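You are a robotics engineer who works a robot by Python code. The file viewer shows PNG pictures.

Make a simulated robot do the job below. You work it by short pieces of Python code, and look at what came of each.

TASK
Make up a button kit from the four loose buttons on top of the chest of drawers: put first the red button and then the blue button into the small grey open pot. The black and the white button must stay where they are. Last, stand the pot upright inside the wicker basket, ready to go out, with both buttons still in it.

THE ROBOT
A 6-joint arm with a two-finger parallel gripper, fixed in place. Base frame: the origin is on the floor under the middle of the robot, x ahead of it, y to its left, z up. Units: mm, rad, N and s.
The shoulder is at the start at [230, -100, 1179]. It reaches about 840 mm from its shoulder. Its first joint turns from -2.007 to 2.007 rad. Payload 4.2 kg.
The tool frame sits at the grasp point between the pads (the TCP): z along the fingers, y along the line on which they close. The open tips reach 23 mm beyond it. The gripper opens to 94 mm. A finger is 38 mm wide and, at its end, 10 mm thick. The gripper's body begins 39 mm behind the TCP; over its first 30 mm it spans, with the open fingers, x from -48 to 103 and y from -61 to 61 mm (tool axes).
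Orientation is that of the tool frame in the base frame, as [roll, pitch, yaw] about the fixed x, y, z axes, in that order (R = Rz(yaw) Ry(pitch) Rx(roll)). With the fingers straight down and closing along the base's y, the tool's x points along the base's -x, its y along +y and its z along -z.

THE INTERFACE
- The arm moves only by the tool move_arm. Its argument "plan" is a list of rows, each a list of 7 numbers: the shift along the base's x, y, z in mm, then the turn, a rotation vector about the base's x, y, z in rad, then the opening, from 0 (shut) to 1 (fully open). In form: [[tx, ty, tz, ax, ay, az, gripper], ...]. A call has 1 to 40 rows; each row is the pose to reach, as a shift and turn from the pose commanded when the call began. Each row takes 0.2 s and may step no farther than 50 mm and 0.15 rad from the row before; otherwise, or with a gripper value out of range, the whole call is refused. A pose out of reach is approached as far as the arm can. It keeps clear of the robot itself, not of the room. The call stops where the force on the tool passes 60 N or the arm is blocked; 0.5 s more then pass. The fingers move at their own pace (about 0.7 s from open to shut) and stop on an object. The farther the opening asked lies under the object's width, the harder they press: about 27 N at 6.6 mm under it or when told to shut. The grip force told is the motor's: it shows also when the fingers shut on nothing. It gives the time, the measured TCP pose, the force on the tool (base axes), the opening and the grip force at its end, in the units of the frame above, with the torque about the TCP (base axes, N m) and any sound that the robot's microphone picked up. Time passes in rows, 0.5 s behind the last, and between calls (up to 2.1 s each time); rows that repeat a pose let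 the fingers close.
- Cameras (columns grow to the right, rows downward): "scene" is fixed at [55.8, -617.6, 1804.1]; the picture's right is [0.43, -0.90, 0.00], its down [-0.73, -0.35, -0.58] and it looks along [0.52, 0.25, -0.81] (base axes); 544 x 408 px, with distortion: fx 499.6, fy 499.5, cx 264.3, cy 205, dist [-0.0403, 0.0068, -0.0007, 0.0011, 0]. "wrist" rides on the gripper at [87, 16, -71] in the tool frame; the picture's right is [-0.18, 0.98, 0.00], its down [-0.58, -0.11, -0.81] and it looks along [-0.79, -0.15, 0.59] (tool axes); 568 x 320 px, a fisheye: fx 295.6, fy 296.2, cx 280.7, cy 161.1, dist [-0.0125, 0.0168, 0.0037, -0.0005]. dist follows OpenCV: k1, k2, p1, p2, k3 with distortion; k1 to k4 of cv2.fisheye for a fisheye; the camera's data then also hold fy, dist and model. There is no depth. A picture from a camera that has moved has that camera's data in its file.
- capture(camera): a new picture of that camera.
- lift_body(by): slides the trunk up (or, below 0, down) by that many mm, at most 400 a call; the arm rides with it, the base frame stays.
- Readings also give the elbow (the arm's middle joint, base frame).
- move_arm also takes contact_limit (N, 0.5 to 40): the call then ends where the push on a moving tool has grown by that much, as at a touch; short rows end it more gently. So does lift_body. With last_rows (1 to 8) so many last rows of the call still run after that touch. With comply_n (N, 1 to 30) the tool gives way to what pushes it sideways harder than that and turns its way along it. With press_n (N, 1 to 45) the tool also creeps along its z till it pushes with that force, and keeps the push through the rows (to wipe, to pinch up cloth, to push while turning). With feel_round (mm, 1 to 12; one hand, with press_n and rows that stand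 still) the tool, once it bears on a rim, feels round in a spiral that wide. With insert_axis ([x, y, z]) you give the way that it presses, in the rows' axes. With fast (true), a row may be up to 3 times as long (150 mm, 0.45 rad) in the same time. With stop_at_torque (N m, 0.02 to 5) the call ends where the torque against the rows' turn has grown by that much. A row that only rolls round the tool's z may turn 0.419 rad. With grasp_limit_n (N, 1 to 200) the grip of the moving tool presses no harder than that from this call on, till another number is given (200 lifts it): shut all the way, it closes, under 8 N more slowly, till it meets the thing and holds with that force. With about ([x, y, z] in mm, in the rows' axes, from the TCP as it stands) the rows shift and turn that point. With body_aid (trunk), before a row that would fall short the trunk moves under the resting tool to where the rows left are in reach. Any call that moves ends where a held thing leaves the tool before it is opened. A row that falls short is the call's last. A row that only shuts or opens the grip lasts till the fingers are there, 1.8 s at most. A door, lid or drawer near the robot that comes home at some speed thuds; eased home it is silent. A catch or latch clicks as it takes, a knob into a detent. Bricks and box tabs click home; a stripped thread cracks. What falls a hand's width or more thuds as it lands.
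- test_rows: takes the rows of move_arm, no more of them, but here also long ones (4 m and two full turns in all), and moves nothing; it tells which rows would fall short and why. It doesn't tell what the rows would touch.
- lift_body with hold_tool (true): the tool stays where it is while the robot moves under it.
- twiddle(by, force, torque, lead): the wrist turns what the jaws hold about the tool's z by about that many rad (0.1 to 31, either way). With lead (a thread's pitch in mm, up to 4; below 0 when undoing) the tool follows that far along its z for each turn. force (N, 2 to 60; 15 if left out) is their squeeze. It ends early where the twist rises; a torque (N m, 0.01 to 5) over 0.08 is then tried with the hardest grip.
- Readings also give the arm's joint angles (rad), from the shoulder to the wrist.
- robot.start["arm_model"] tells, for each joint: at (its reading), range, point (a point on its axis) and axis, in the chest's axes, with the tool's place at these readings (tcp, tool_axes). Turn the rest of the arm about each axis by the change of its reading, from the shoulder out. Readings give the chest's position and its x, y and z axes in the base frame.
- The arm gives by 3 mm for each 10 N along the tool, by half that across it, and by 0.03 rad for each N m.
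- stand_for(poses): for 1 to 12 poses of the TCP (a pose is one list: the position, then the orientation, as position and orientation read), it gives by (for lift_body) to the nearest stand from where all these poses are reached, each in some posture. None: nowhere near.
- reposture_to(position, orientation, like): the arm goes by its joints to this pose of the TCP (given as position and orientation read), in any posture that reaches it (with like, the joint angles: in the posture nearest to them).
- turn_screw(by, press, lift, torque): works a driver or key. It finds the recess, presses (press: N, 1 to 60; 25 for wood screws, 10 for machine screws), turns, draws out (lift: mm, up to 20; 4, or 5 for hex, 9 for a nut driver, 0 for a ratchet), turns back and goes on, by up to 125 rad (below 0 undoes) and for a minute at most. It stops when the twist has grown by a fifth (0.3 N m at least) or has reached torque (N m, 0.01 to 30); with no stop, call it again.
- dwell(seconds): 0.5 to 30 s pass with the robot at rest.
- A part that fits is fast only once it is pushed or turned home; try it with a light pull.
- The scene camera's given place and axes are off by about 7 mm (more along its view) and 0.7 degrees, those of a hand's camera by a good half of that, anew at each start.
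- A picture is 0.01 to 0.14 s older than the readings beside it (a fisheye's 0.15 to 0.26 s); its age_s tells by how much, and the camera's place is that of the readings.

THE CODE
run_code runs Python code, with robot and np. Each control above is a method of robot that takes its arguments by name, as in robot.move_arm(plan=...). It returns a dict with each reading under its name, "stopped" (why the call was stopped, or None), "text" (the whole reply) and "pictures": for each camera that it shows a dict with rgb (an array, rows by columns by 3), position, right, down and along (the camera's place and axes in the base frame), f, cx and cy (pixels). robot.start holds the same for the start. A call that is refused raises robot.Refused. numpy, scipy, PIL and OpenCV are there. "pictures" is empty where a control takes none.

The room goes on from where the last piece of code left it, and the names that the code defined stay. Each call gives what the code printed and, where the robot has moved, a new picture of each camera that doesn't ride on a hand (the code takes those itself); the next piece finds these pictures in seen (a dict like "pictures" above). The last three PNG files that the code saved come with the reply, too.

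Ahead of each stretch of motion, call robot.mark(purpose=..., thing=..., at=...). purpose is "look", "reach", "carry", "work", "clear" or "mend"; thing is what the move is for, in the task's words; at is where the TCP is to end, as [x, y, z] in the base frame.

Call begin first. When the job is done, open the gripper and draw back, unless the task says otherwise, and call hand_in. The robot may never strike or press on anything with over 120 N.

Request:
begin()

```text
The code runs in /workdir/runs/start0.
t: 0.0
position: [601.0, -35.8, 1214.4]
orientation: [3.141, 0.0, 3.141]
ft_force: [-0.5, -0.1, -0.2]
moment: [-0.02, -0.03, -0.01]
opening: 93.8
grip_force: 0.1
joint angles: [-0.169, 0.159, 0.0, 1.944, 0.0, 1.038, 0.169]
elbow: [321.8, -84.9, 1517.2]
trunk travel left (down, up): [-774.0, 216.0]
chest position: [229.6, -0.9, 1178.3]
chest axes: [[1.0, 0.0002, 0.0], [-0.0002, 1.0, 0.0001], [0.0, -0.0001, 1.0]]
at 0 s; pictures: scene
```

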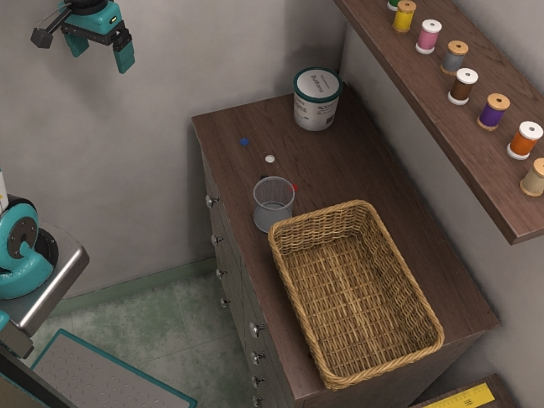

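```python
import cv2, json
from PIL import Image
print({k:v for k,v in robot.start.items() if k not in('pictures','text')})
s=robot.capture(camera='scene'); w=robot.capture(camera='wrist')
S0=s['pictures']['scene']; W0=w['pictures']['wrist']
print({k:v for k,v in S0.items() if k!='rgb'})
print({k:v for k,v in W0.items() if k!='rgb'})
def save(p,name,box=None,sc=2):
    im=p['rgb'] if isinstance(p,dict) else p
    if box: im=im[box[1]:box[3],box[0]:box[2]]
    im=cv2.resize(np.ascontiguousarray(im),None,fx=sc,fy=sc,interpolation=cv2.INTER_CUBIC)
    Image.fromarray(im).save(name)
save(S0,'s.png',sc=2.5); save(S0,'sz.png',(210,110,350,250),7); save(W0,'w.png',sc=2.5)
```

```text
{'stopped': None, 't': 0.0, 'position': [601.0, -35.8, 1214.4], 'orientation': [3.141, 0.0, 3.141], 'ft_force': [-0.5, -0.1, -0.2], 'moment': [-0.02, -0.03, -0.01], 'opening': 93.8, 'grip_force': 0.1, 'joint angles': [-0.169, 0.159, 0.0, 1.944, 0.0, 1.038, 0.169], 'elbow': [321.8, -84.9, 1517.2], 'trunk travel left (down, up)': [-774.0, 216.0], 'chest position': [229.6, -0.9, 1178.3], 'chest axes': [[1.0, 0.0002, 0.0], [-0.0002, 1.0, 0.0001], [0.0, -0.0001, 1.0]], 'arm_model': {'at': [-0.16912, 0.15917, 0.0, 1.94342, 0.00017, 1.03882, 0.16877], 'range': [[-1.95477, 1.95477], [-0.31416, 2.70526], [0.0, 0.0], [0.03491, 2.56563], [-1.46608, 1.46608], [-2.00713, 2.00713], [-3.00197, 3.00197]], 'point': [[-0.1, -99.9, -99.9], [-0.1, -99.9, 0.1], [16.3, -97.1, 103.7], [90.1, -84.5, 339.7], [307.3, -47.4, 252.4], [371.9, -36.4, 213.8], [371.9, -36.4, 143.8]], 'axis': [[0.0, -0.0001, -1.0], [-0.1684, 0.9857, -0.0001], [0.0, 0.0, 0.0], [-0.1684, 0.9857, -0.0001], [-0.4999, -0.0855, -0.8619], [-0.1683, 0.9857, -0.0001], [0.0, -0.0001, -1.0]], 'slides': [False, False, False, False, False, False, False], 'tcp':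 [371.9, -36.4, 36.8], 'tool_axes': [[-1.0, -0.0004, 0.0], [-0.0004, 1.0, -0.0001], [0.0, -0.0001, -1.0]]}}
{'position': array([  55.8, -617.6, 1804.1]), 'right': array([ 0.4317, -0.902 ,  0.    ]), 'down': array([-0.7337, -0.3512, -0.5816]), 'along': array([ 0.5246,  0.2511, -0.8135]), 'f': 499.6, 'cx': 264.3, 'cy': 205.0, 'fy': 499.5, 'dist': array([-0.0403,  0.0068, -0.0007,  0.0011,  0.    ]), 'model': 'radial', 'age_s': 0.051}
{'position': array([ 515.3,  -19.1, 1287.1]), 'right': array([0.1831, 0.9831, 0.0019]), 'down': array([ 0.5812, -0.1098,  0.8064]), 'along': array([ 0.7929, -0.1466, -0.5915]), 'f': 295.6, 'cx': 280.7, 'cy': 161.1, 'fy': 296.2, 'dist': array([-0.0125,  0.0168,  0.0037, -0.0005]), 'model': 'fisheye', 'age_s': 0.223}
at 0 s; pictures: s.png, sz.png, w.png
```

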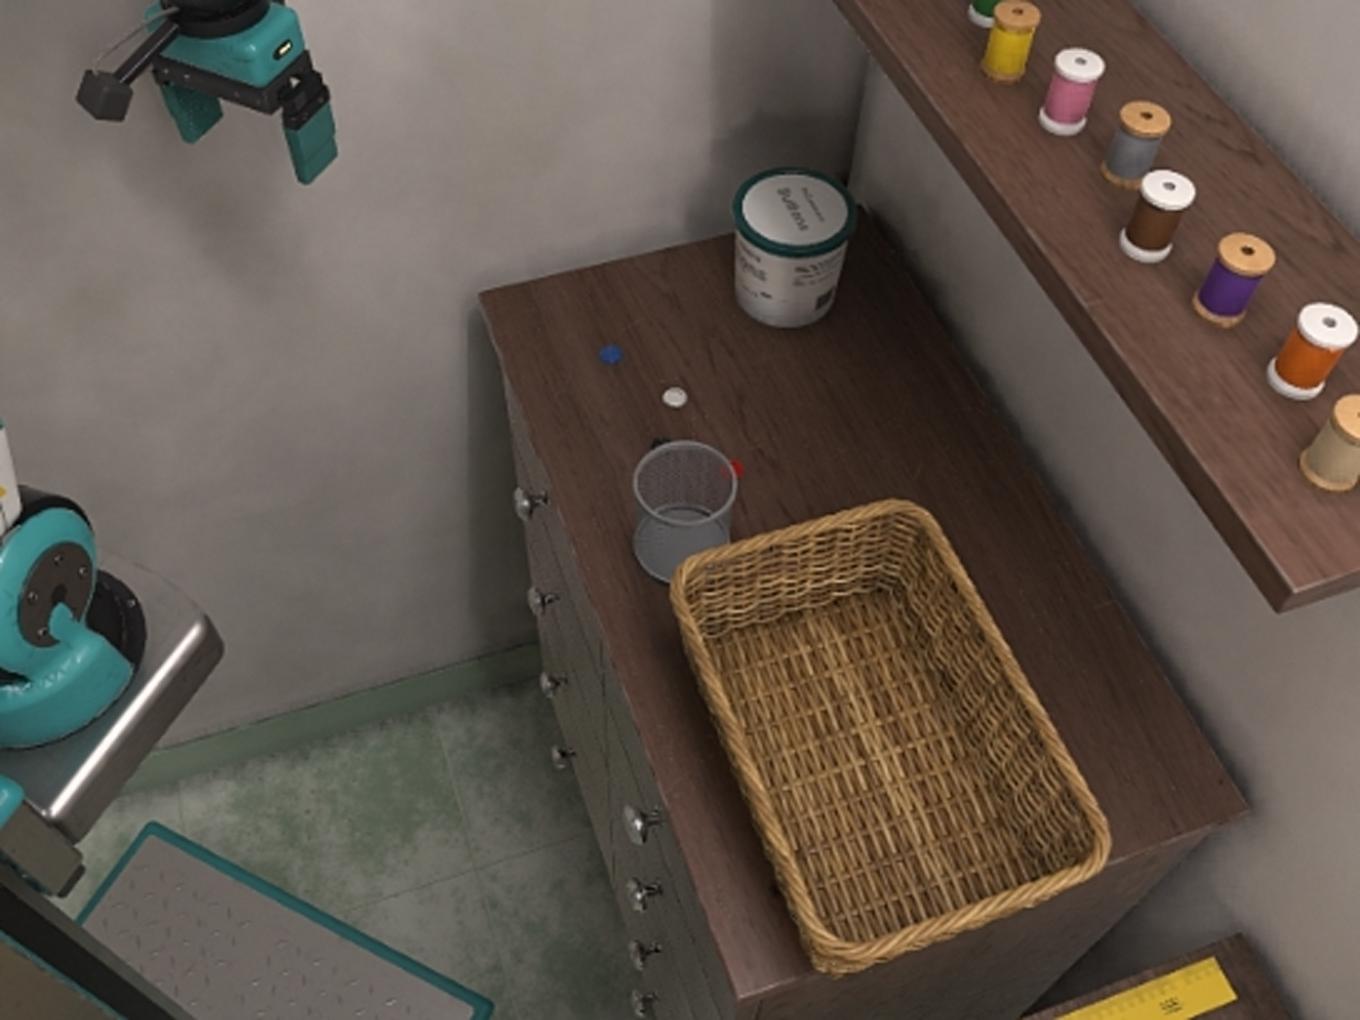

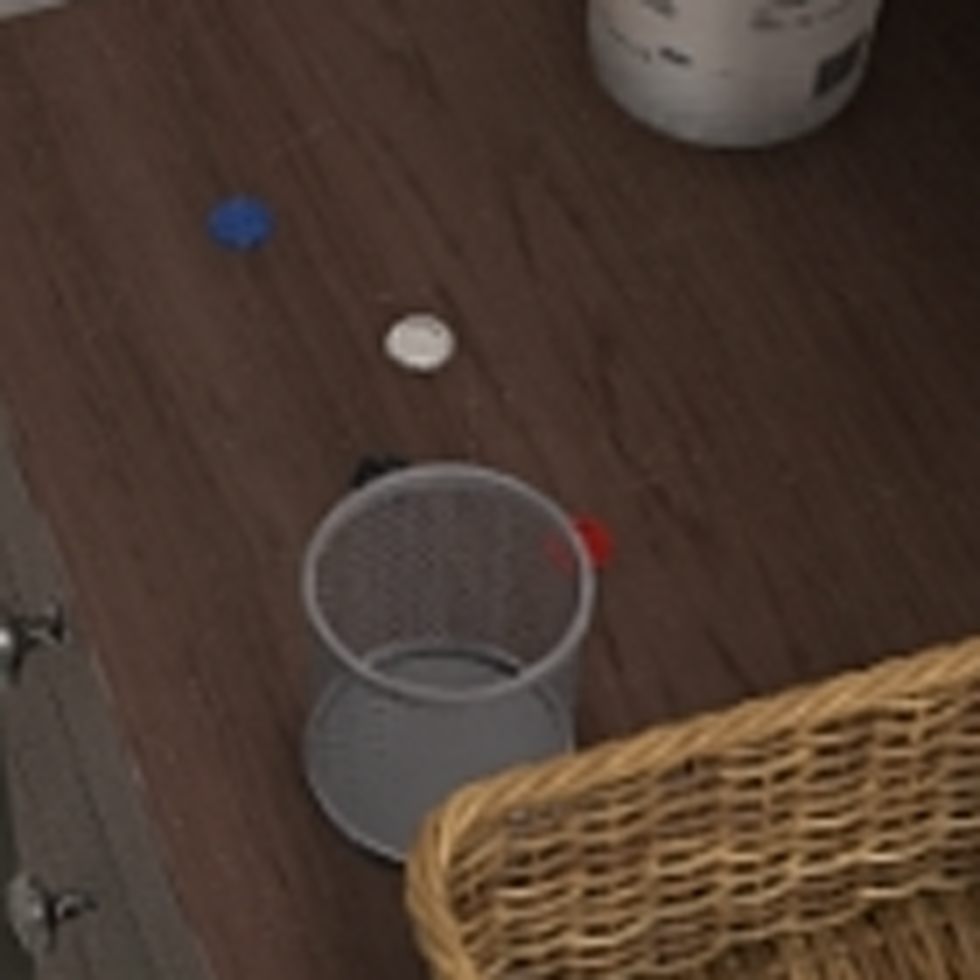

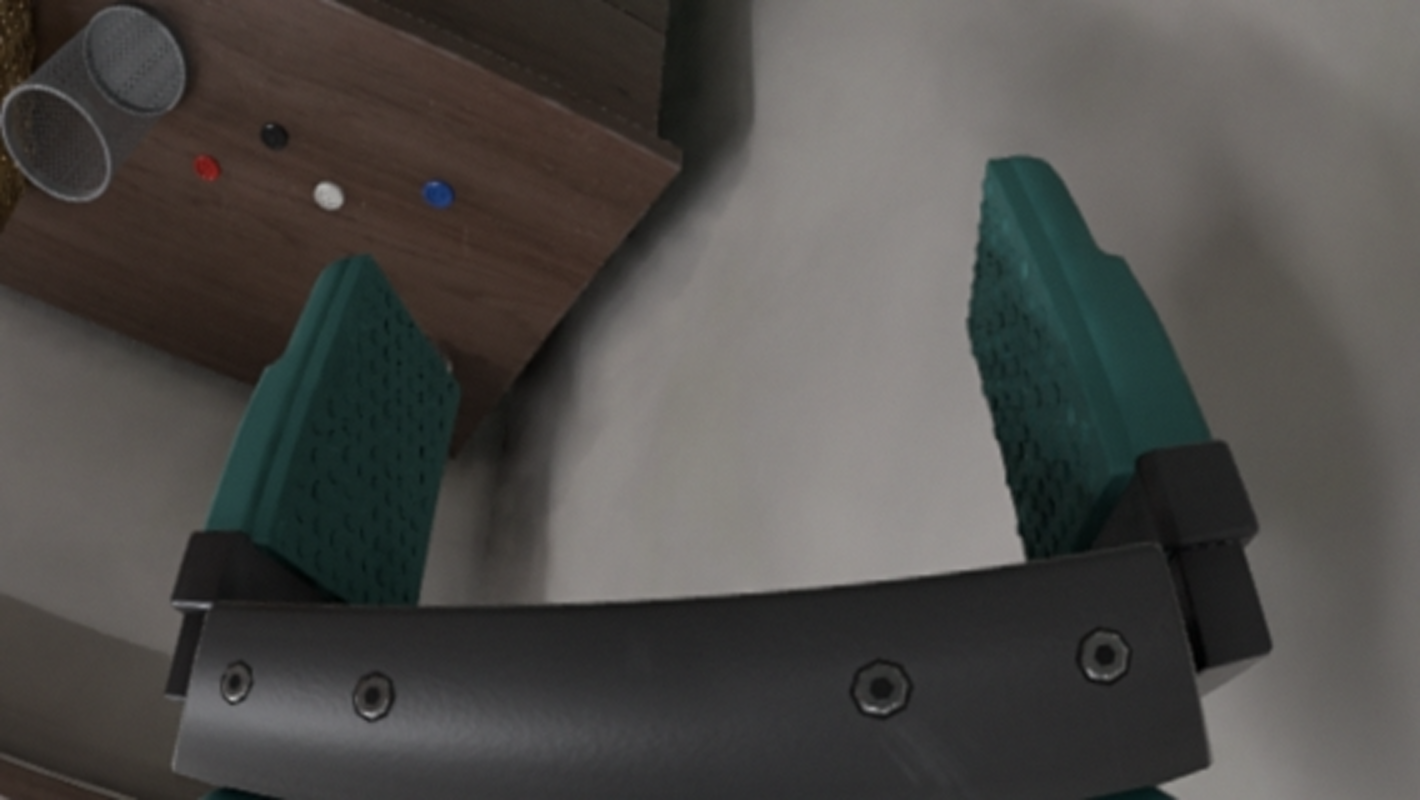

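```python
def K(p): return np.array([[p['f'],0,p['cx']],[0,p.get('fy',p['f']),p['cy']],[0,0,1.]])
def Rm(p): return np.array([p['right'],p['down'],p['along']],float)
def ray(p,uv):
    a=np.array(uv,float).reshape(1,1,2)
    if p['model']=='fisheye': n=cv2.fisheye.undistortPoints(a,K(p),np.array(p['dist'],float))
    else: n=cv2.undistortPoints(a,K(p),np.array(p['dist'],float))
    d=Rm(p).T@np.array([*n.ravel(),1.]); return np.array(p['position'],float),d/np.linalg.norm(d)
def proj(p,X):
    X=np.atleast_2d(np.array(X,float)); c=(X-p['position'])@Rm(p).T
    if p['model']=='fisheye': u,_=cv2.fisheye.projectPoints(c.reshape(-1,1,3),np.zeros(3),np.zeros(3),K(p),np.array(p['dist'],float))
    else: u,_=cv2.projectPoints(c.reshape(-1,1,3),np.zeros(3),np.zeros(3),K(p),np.array(p['dist'],float))
    return u.reshape(-1,2)
def tri(obs):
    A=np.zeros((3,3));b=np.zeros(3);L=[]
    for p,uv in obs:
        o,d=ray(p,uv);M=np.eye(3)-np.outer(d,d);A+=M;b+=M@o;L.append((o,M))
    X=np.linalg.solve(A,b);return X.round(1),[round(float(np.linalg.norm(M@(X-o))),1) for o,M in L]
def onz(p,uv,z):
    o,d=ray(p,uv);return (o+d*(z-o[2])/d[2]).round(1)
def z2(u,v,box,sc): return ((u+.5)/sc-.5+box[0],(v+.5)/sc-.5+box[1])
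f=lambda u,v:z2(u,v,(0,0),2.5)
g=lambda u,v:z2(u,v,(210,110),7)
for n,a,b in [('blue',g(241,222),f(438,194)),('white',g(420,342),f(329,195)),('red',g(581,545),f(207,167)),('black',g(385,480),f(274,135)),('corner',f(480,293),f(681,153)),('rim',g(449,582),f(57,143)),('bot',g(440,755),f(135,60))]:
    print(n,tri([(S0,a),(W0,b)]))
save(W0,'wz.png',(0,0,200,110),7)
```

```text
blue (array([ 751.5, -228.3,  936.7]), [7.1, 7.1])
white (array([ 732.3, -303.6,  933.6]), [6.8, 6.8])
red (array([ 682.4, -383.3,  930. ]), [5.8, 5.8])
black (array([ 677.8, -317. ,  931.9]), [6.0, 6.0])
corner (array([762.3, -77.3, 936.9]), [11.8, 11.8])
rim (array([ 590.8, -378.9, 1019.3]), [4.9, 4.9])
bot (array([ 589.7, -378. ,  935.1]), [4.3, 4.3])
at 0 s; pictures: wz.png
```

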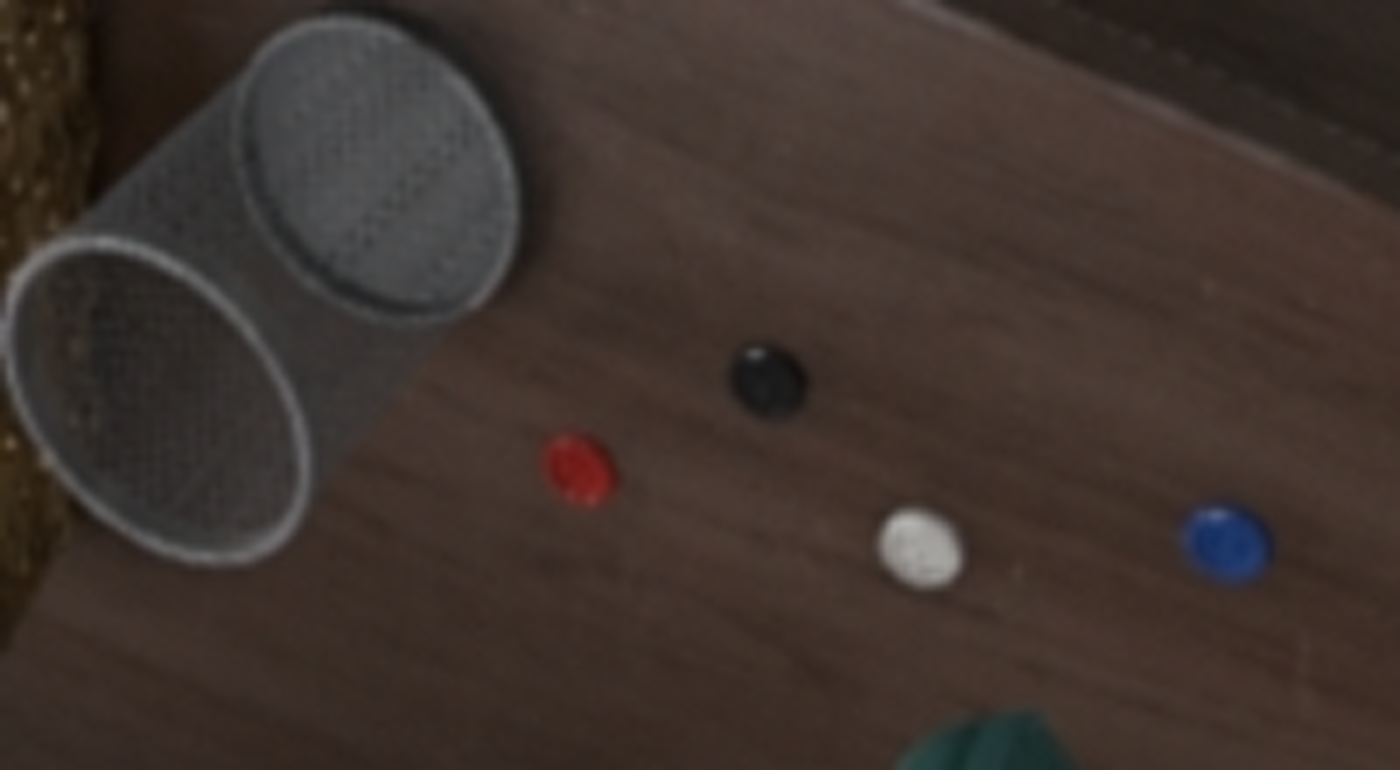

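```python
print('pot rim',onz(S0,g(305,582),1019),onz(S0,g(594,582),1019),np.linalg.norm(onz(S0,g(305,582),1019)-onz(S0,g(594,582),1019)))
print('pot bot',np.linalg.norm(onz(S0,g(305,755),932)-onz(S0,g(575,755),932)))
print('blue d',np.linalg.norm(onz(S0,g(208,222),932)-onz(S0,g(274,222),932)),'white',np.linalg.norm(onz(S0,g(386,342),932)-onz(S0,g(454,342),932)))
for n,uv in [('FL',(480,293)),('BL',(862,205)),('BR',(1250,812)),('FR',(742,997))]: print(n,onz(S0,f(*uv),930))
for z in (1020,1050,1080):
  print('basket rim',z,[onz(S0,f(*uv),z) for uv in [(672,570),(920,495),(1115,860),(820,980)]])
print('basket floor',[onz(S0,f(*uv),938) for uv in [(705,640),(885,590),(1030,880)]])
print('tub',onz(S0,f(787,285),930))
for z in (1200,1300,1400):
  print('shelf',z,[onz(S0,f(*uv),z) for uv in [(840,0),(1290,590),(1360,568)]])
print('tcp in scene',proj(S0,[601,-35.8,1214.4])*2.5, proj(S0,[[601,-35.8-52,1191.4],[601,-35.8+52,1191.4],W0['position']])*2.5)
save(S0,'sz.png',(20,0,160,90),8)
save(S0,'sb.png',(250,180,460,400),5)
```

```text
pot rim [ 579.4 -342.7 1019. ] [ 614.4 -415.9 1019. ] 81.13716780859434
pot bot 81.36073991797271
blue d 22.274873737015913 white 22.365151463828774
FL [783.1 -70.8 930. ]
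BL [1068.3 -365.8  930. ]
BR [ 561.9 -858.5  930. ]
FR [ 279.6 -570.8  930. ]
basket rim 1020 [array([ 517.8, -405.2, 1020. ]), array([ 664.3, -550. , 1020. ]), array([ 438.9, -759.8, 1020. ]), array([ 286.4, -614.6, 1020. ])]
basket rim 1050 [array([ 500.1, -413.3, 1050. ]), array([ 641. , -552.6, 1050. ]), array([ 424.2, -754.4, 1050. ]), array([ 277.5, -614.8, 1050. ])]
basket rim 1080 [array([ 482.4, -421.4, 1080. ]), array([ 617.8, -555.2, 1080. ]), array([ 409.6, -749. , 1080. ]), array([ 268.7, -614.9, 1080. ])]
basket floor [array([ 517.5, -435. ,  938. ]), array([ 623.6, -548.3,  938. ]), array([ 438.7, -723.5,  938. ])]
tub [ 924.  -339.9  930. ]
shelf 1200 [array([ 994.3, -336.3, 1200. ]), array([ 552.1, -780.1, 1200. ]), array([ 585.4, -815. , 1200. ])]
shelf 1300 [array([ 838.9, -382.9, 1300. ]), array([ 469.9, -753.2, 1300. ]), array([ 497.7, -782.3, 1300. ])]
shelf 1400 [array([ 683.6, -429.4, 1400. ]), array([ 387.8, -726.3, 1400. ]), array([ 410.1, -749.7, 1400. ])]
tcp in scene [[267.50741758 157.05235566]] [[332.58419944 201.40704192]
 [219.60351481 162.92304957]
 [141.50997708 137.04157038]]
at 0 s; pictures: sz.png, sb.png
```

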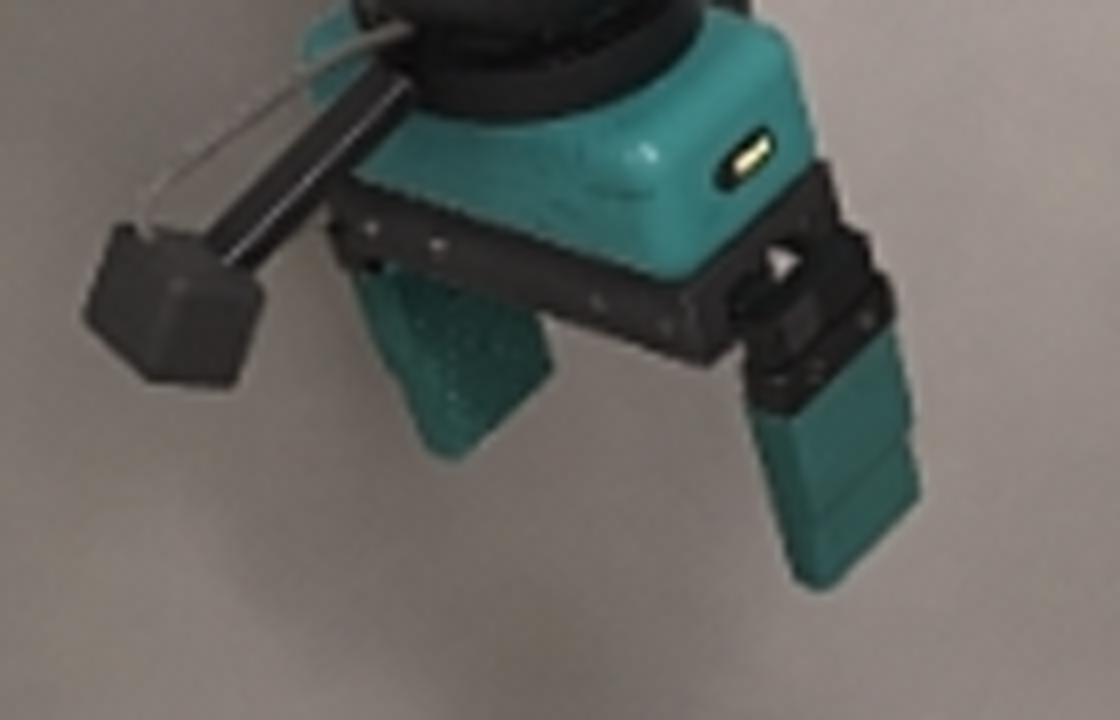

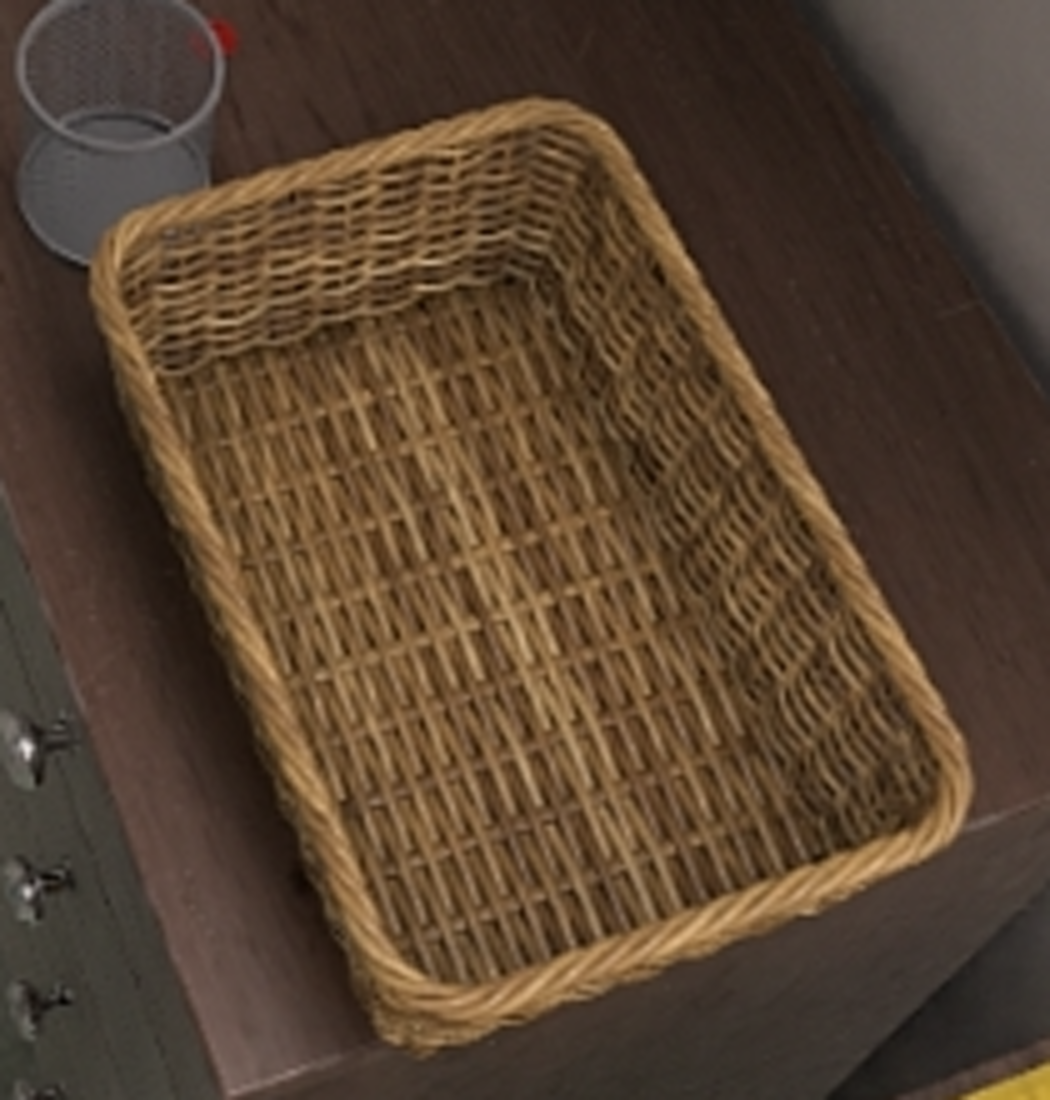

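```python
from scipy.spatial.transform import Rotation as Rot
from scipy.optimize import least_squares
def pose(r): return np.array(r['position'],float),Rot.from_euler('xyz',r['orientation']).as_matrix()
P0,R0=pose(w)
def toolcam(p,r):
    P,R=pose(r); q=dict(p); q['position']=R.T@(p['position']-P)
    for k in('right','down','along'): q[k]=R.T@p[k]
    return q
TC=toolcam(W0,w); print({k:TC[k] for k in('position','right','down','along')})
print('rail low',onz(TC,f(210,603),-39),onz(TC,f(1162,543),-39))
def onx(p,uv,x,i=0):
    o,d=ray(p,uv);return (o+d*(x-o[i])/d[i]).round(1)
print('left finger tip inner',onx(TC,f(368,255),-46.9,1),onx(TC,f(460,385),-46.9,1),'right',onx(TC,f(990,160),46.9,1),onx(TC,f(968,320),46.9,1))
print('finger root',onx(TC,f(247,533),-46.9,1),onx(TC,f(1138,455),46.9,1))
h=lambda u,v:z2(u,v,(20,0),8)
# overlay in the scene
def overlay(p,pts,box,sc,name,lines=()):
    im=cv2.resize(np.ascontiguousarray(p['rgb'][box[1]:box[3],box[0]:box[2]]),None,fx=sc,fy=sc,interpolation=cv2.INTER_CUBIC)
    T=lambda X:((proj(p,X)-box[:2]+.5)*sc-.5)
    if len(pts):
        for q in T(pts): cv2.circle(im,tuple(int(round(a)) for a in q),2,(255,255,0),-1)
    for L in lines: cv2.polylines(im,[np.round(T(L)).astype(np.int32)],False,(0,255,0),1)
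    Image.fromarray(im).save(name)
def rect(x0,x1,y0,y1,z): return np.array([[x0,y0,z],[x1,y0,z],[x1,y1,z],[x0,y1,z],[x0,y0,z]],float)
tw=lambda X,P=P0,R=R0:np.array(X)@R.T+P
overlay(S0,tw([[87,16,-71]]),(20,0,160,90),8,'o.png',[tw(rect(-19,19,47,57,23)),tw(rect(-19,19,-57,-47,23)),tw(rect(-27,27,-52,52,-39))])
save(W0,'wz.png',(0,200,160,320),6)
for z in (1200,1250,1300,1350):
    a=onz(S0,f(1282,612),z); b=onz(W0,f(5,752),z); print(z,(a[0]-a[1])/2**.5,(b[0]-b[1])/2**.5)
print(ray(W0,f(5,752)),ray(W0,f(5,785)))
```

```text
Traceback (most recent call last):
  File "code4", line 5, in <module>
    P0,R0=pose(w)
          ~~~~^^^
  File "code4", line 4, in pose
    def pose(r): return np.array(r['position'],float),Rot.from_euler('xyz',r['orientation']).as_matrix()
                                 ~^^^^^^^^^^^^
KeyError: 'position'
at 0 s; pictures: none, as the robot has not moved
```

```python
def pose(r): return np.array(r['position'],float),Rot.from_euler('xyz',r['orientation']).as_matrix()
P0,R0=pose(robot.start)
def toolcam(p,r):
    P,R=pose(r); q=dict(p); q['position']=R.T@(p['position']-P)
    for k in('right','down','along'): q[k]=R.T@p[k]
    return q
TC=toolcam(W0,robot.start); print({k:TC[k] for k in('position','right','down','along')})
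print('rail low',onz(TC,f(210,603),-39),onz(TC,f(1162,543),-39))
def onx(p,uv,x,i=0):
    o,d=ray(p,uv);return (o+d*(x-o[i])/d[i]).round(1)
print('left finger tip inner',onx(TC,f(368,255),-46.9,1),onx(TC,f(460,385),-46.9,1),'right',onx(TC,f(990,160),46.9,1),onx(TC,f(968,320),46.9,1))
print('finger root',onx(TC,f(247,533),-46.9,1),onx(TC,f(1138,455),46.9,1))
h=lambda u,v:z2(u,v,(20,0),8)
def overlay(p,pts,box,sc,name,lines=()):
    im=cv2.resize(np.ascontiguousarray(p['rgb'][box[1]:box[3],box[0]:box[2]]),None,fx=sc,fy=sc,interpolation=cv2.INTER_CUBIC)
    T=lambda X:((proj(p,X)-box[:2]+.5)*sc-.5)
    if len(pts):
        for q in T(pts): cv2.circle(im,tuple(int(round(a)) for a in q),2,(255,255,0),-1)
    for L in lines: cv2.polylines(im,[np.round(T(L)).astype(np.int32)],False,(0,255,0),1)
    Image.fromarray(im).save(name)
def rect(x0,x1,y0,y1,z): return np.array([[x0,y0,z],[x1,y0,z],[x1,y1,z],[x0,y1,z],[x0,y0,z]],float)
tw=lambda X,P=P0,R=R0:np.array(X)@R.T+P
overlay(S0,tw([[87,16,-71]]),(20,0,160,90),8,'o.png',[tw(rect(-19,19,47,57,23)),tw(rect(-19,19,-57,-47,23)),tw(rect(-27,27,-52,52,-39))])
save(W0,'wz.png',(0,200,160,320),6)
for z in (1200,1250,1300,1350):
    a=onz(S0,f(1282,612),z); b=onz(W0,f(5,752),z); print(z,(a[0]-a[1])/2**.5,(b[0]-b[1])/2**.5)
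print(ray(W0,f(5,752)),ray(W0,f(5,785)))
```

```text
{'position': array([ 85.70988226,  16.69228965, -72.69012002]), 'right': array([-0.18251733,  0.9832093 , -0.0013173 ]), 'down': array([-0.58126497, -0.1089776 , -0.80646473]), 'along': array([-0.79298674, -0.14648059,  0.59141329])}
rail low [ -0.3 -84.3 -39. ] [ -0.4  61.3 -39. ]
left finger tip inner [ 25.7 -46.9   7.6] [ -9.3 -46.9   8.7] right [22.  46.9 12.4] [-15.   46.9  14.5]
finger root [ 29.1 -46.9 -41.6] [ 28.2  46.9 -41.2]
1200 928.7140464104115 -6552.051434474549
1250 891.2373870075245 -2573.868683519033
1300 853.831438282756 1404.2433567583646
1350 816.3547788798691 5382.426107713881
(array([ 515.3,  -19.1, 1287.1]), array([ 0.48129252, -0.87647698,  0.01206701])) (array([ 515.3,  -19.1, 1287.1]), array([ 0.48859576, -0.87117024,  0.04833825]))
at 0 s; pictures: o.png, wz.png
```

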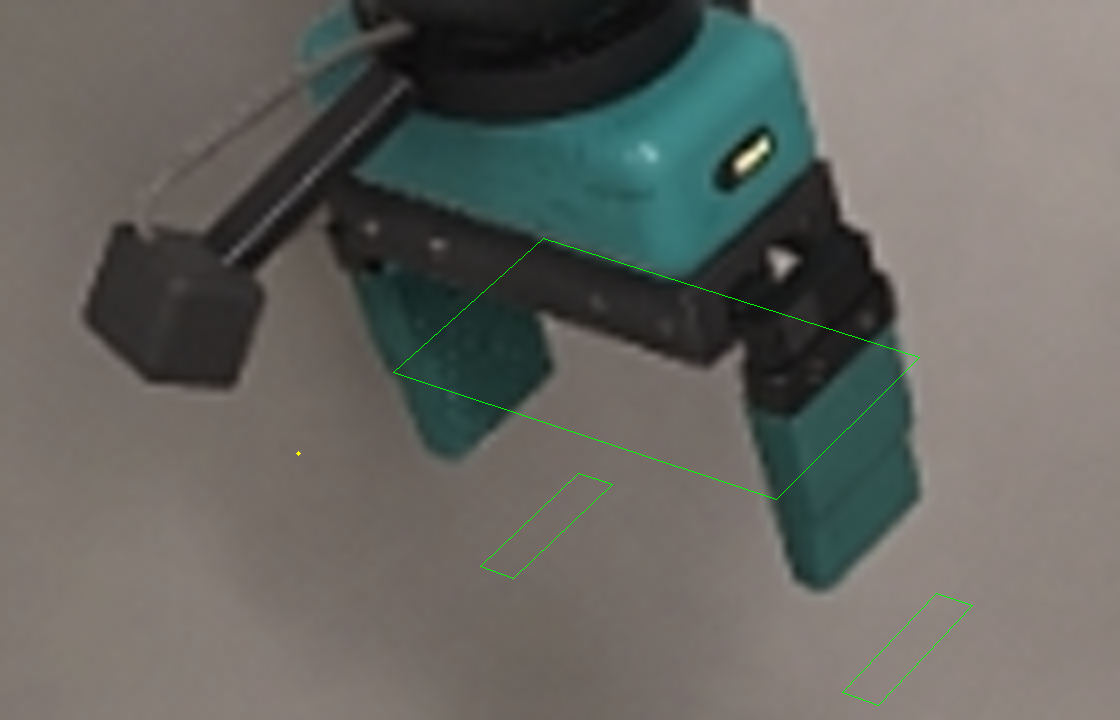

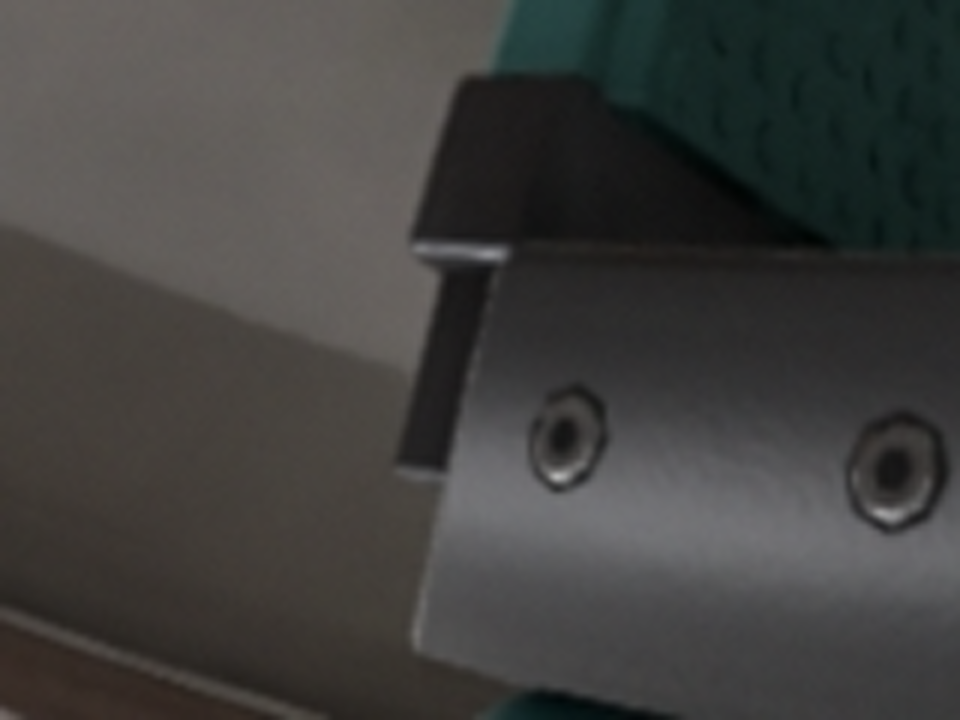

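```python
from scipy.interpolate import PchipInterpolator
CMD=dict(p=P0.copy(),psi=180.,g=1.0)
LOG=[dict(r=robot.start,W=W0,S=S0)]
def rows_to(wps,speed=170,n=None):
    # wps: (x,y,z,psi_deg,opening 0..1); smooth path with eased ends
    A=np.array([[*CMD['p'],CMD['psi'],CMD['g']]]+[list(a) for a in wps],float)
    d=np.maximum(np.maximum(np.linalg.norm(np.diff(A[:,:3],axis=0),axis=1),np.abs(np.diff(A[:,3]))*4.5),1e-3)
    s=np.r_[0,np.cumsum(d)]; F=PchipInterpolator(s,A)
    if n is None: n=max(2,int(np.ceil(s[-1]*1.5/speed/0.2)))
    t=np.arange(1,n+1)/n; Q=F(s[-1]*(3*t**2-2*t**3))
    return [[*map(float,q[:3]-A[0,:3]),0.,0.,float(np.radians(q[3]-A[0,3])),float(np.clip(q[4],0,1))] for q in Q],A[-1]
def go(wps,speed=170,n=None,**kw):
    global last
    rows,e=rows_to(wps,speed,n); last=robot.move_arm(plan=rows,**kw)
    CMD.update(p=e[:3].copy(),psi=e[3],g=e[4])
    if last['stopped']: CMD['p']=np.array(last['position'],float)
    print(last['text']); return last
def snap():
    W=robot.capture(camera='wrist')['pictures']['wrist'];S=robot.capture(camera='scene')['pictures']['scene']
    LOG.append(dict(r=last,W=W,S=S)); save(W,'w.png',sc=2.5); return W,S
wp=[(650,-325,1085,139,40/94)]
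t=robot.test_rows(plan=rows_to(wp,210)[0]); print(t['text'])
print(robot.stand_for(poses=[[689,-389,950,np.pi,0,np.radians(139)],[751,-228,950,np.pi,0,np.radians(139)],[480,-580,1010,np.pi,0,np.radians(45)],[480,-580,1140,np.pi,0,np.radians(225)]])['text'])
robot.mark(purpose='reach',thing='red button',at=[650,-325,1085])
go(wp,210); W1,S1=snap(); save(S1,'s.png',sc=2.5)
```

```text
every row is in reach
by: 0.0
t: 2.8
position: [651.4, -325.7, 1084.0]
orientation: [3.14, -0.005, 2.427]
ft_force: [-0.4, 0.3, -0.3]
moment: [-0.03, -0.01, 0.01]
opening: 41.1
grip_force: 0.0
joint angles: [0.494, 0.597, 0.0, 1.728, -0.003, 0.82, 0.222]
elbow: [430.4, -208.6, 1448.9]
joints allow a turn about the tool's z of: [2.793, -3.142]
trunk travel left (down, up): [-774.0, 216.0]
chest position: [229.5, -1.0, 1178.3]
chest axes: [[1.0, 0.0, 0.0], [0.0, 1.0, 0.0001], [0.0, -0.0001, 1.0]]
at 3 s; pictures: scene, w.png, s.png
```

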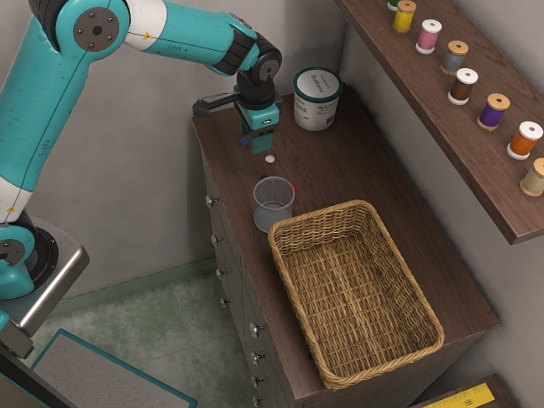

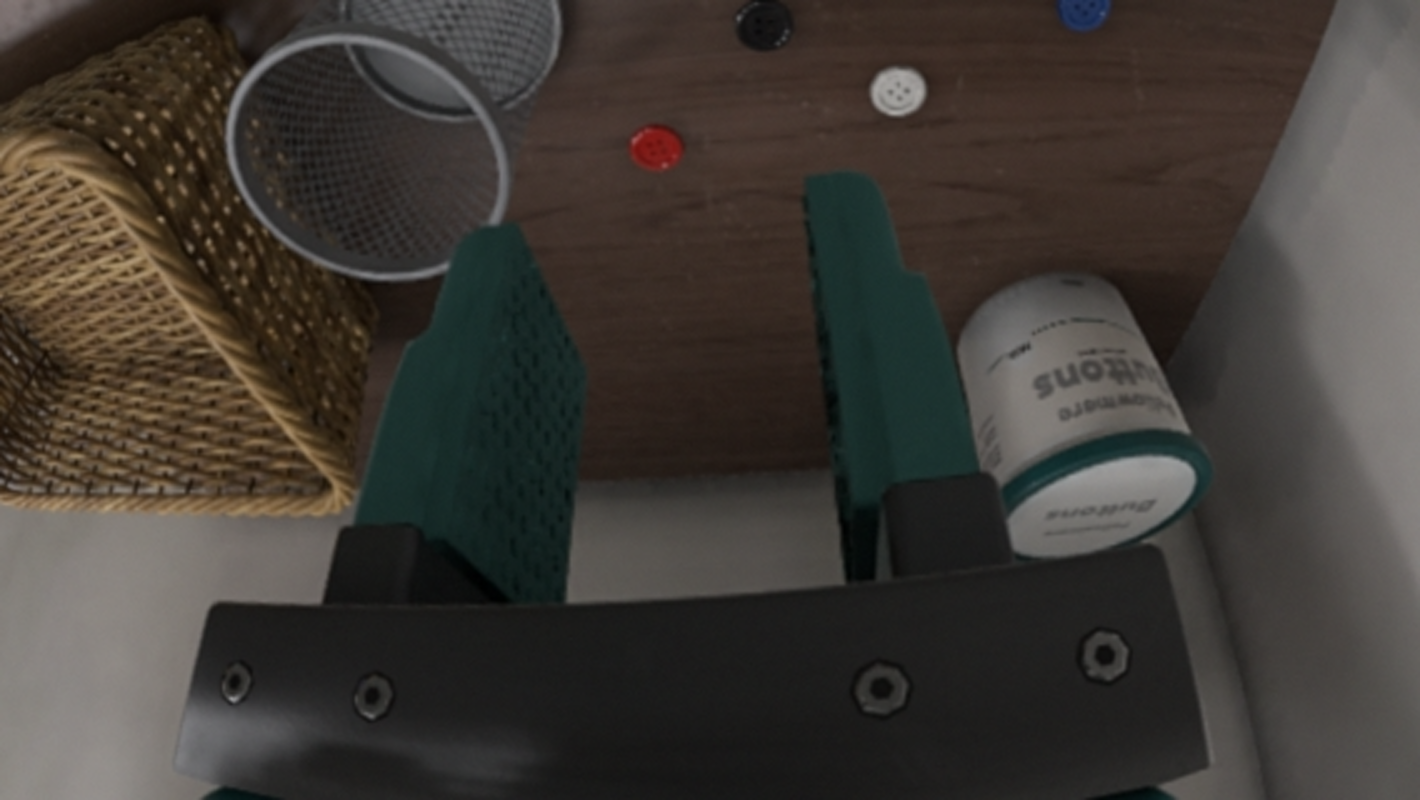

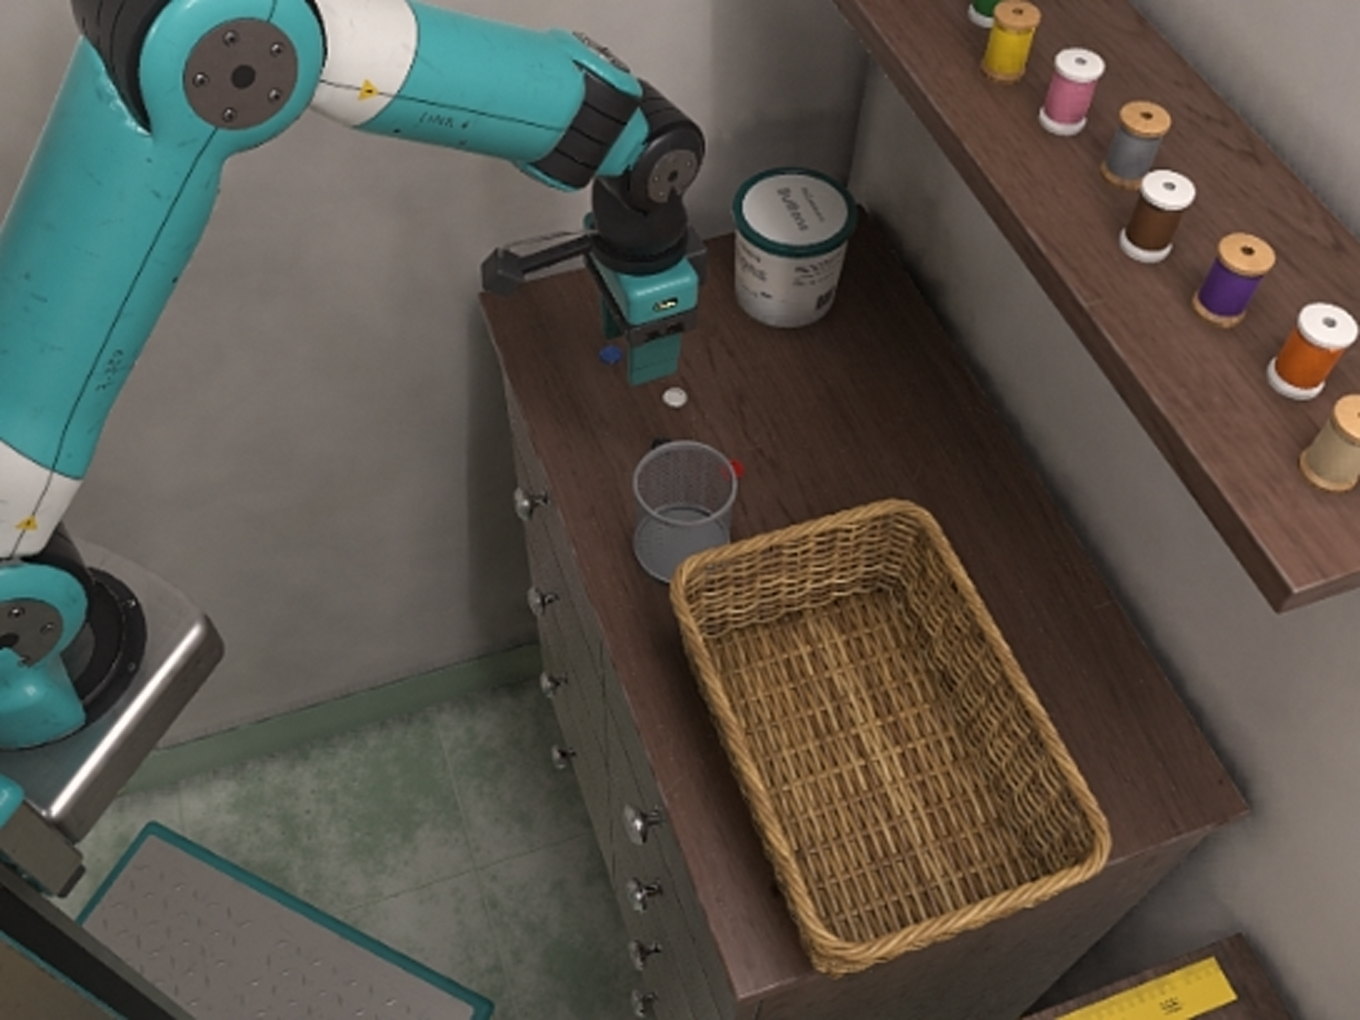

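```python
TC1=toolcam(W1,last); print({k:TC1[k] for k in('position','right','down','along')})
def sh(p,d): q=dict(p);q['position']=p['position']+np.array(d);return q
for n,a,b,sg in [('Lstep',(268,366),(408,343),-1),('Rstep',(1122,257),(922,273),1),('Lroot',(190,533),(340,527),-1),('Rroot',(1226,441),(995,474),1),('Ltipin',(368,255),(519,225),-1),('Rtipin',(990,160),(806,178),1),('Lfar',(460,385),(587,372),-1)]:
    print(n,tri([(sh(TC,[0,-sg*46.9,0]),f(*a)),(sh(TC,[0,-sg*20.55,0]),f(*b))]))
def blob(p,uv,rad,col):
    im=p['rgb'].astype(float);u,v=int(round(uv[0])),int(round(uv[1]));x0,y0=max(0,u-rad),max(0,v-rad)
    c=im[y0:v+rad+1,x0:u+rad+1]
    sc={'red':c[...,0]-c[...,1],'blue':c[...,2]-c[...,0],'white':c.sum(2),'black':-(2*c[...,0]-c[...,2]-c[...,1])}[col]
    sc=cv2.resize(sc,None,fx=6,fy=6,interpolation=cv2.INTER_CUBIC)
    bg=np.median(np.r_[sc[0],sc[-1],sc[:,0],sc[:,-1]]);th=(bg+np.percentile(sc,92))/2
    cs,_=cv2.findContours((sc>th).astype(np.uint8),cv2.RETR_EXTERNAL,cv2.CHAIN_APPROX_NONE)
    C=max(cs,key=cv2.contourArea);e=cv2.fitEllipse(C)
    return z2(*e[0],(x0,y0),6),np.array([z2(*q,(x0,y0),6) for q in C.reshape(-1,2)[::6]])
OB={}
for n,a,b,c in [('blue',g(241,222),f(438,194),f(1085,8)),('white',g(420,342),f(329,195),f(898,91)),('red',g(581,545),f(207,167),f(657,147)),('black',None,f(274,135),f(764,24))]:
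    b2=blob(W0,b,9,n)[0]; c2=blob(W1,c,16,n)[0] if n!='blue' else c
    OB[n]=dict(S=a,W={0:b2,1:c2}); print(n,np.round(b,1),np.round(b2,1),np.round(c,1),np.round(c2,1),tri([(W0,b2),(W1,c2)]))
P1,R1=pose(last)
save(S1,'sz.png',(185,75,295,165),10)
save(W1,'wz.png',(80,0,280,125),7)
save(W1,'wf.png',(130,50,420,250),5)
```

```text
{'position': array([ 87.16712162,  15.62973928, -72.94027803]), 'right': array([-1.83979655e-01,  9.82932955e-01, -5.44437222e-05]), 'down': array([-0.57946272, -0.10850482, -0.80758123]), 'along': array([-0.79388257, -0.14855165,  0.58970213])}
Lstep (array([ 22.6, -15.3,  -9.7]), [0.2, 0.2])
Rstep (array([ 23.5,  11.1, -10.9]), [0.1, 0.1])
Lroot (array([ 25.8, -15. , -39.6]), [0.1, 0.1])
Rroot (array([ 24. ,  13.1, -38.8]), [0.0, 0.0])
Ltipin (array([24.6, -1. ,  8.7]), [0.2, 0.2])
Rtipin (array([23.6, -0.8, 10.1]), [0.0, 0.0])
Lfar (array([-13.6,  -2.7,  11.9]), [0.3, 0.3])
blue [174.9  77.3] [174.8  77.2] [433.7   2.9] [433.7   2.9] (array([ 760.7, -240.3,  911.2]), [1.0, 1.0])
white [131.3  77.7] [131.   77.9] [358.9  36.1] [358.7  36.3] (array([ 737. , -316.8,  912.9]), [0.1, 0.1])
red [82.5 66.5] [82.2 66.7] [262.5  58.5] [262.   58.9] (array([ 682.9, -395. ,  915.1]), [0.3, 0.3])
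black [109.3  53.7] [109.3  54.1] [305.3   9.3] [305.4   9.4] (array([ 680.7, -329.3,  913.1]), [0.2, 0.2])
at 3 s; pictures: sz.png, wz.png, wf.png
```

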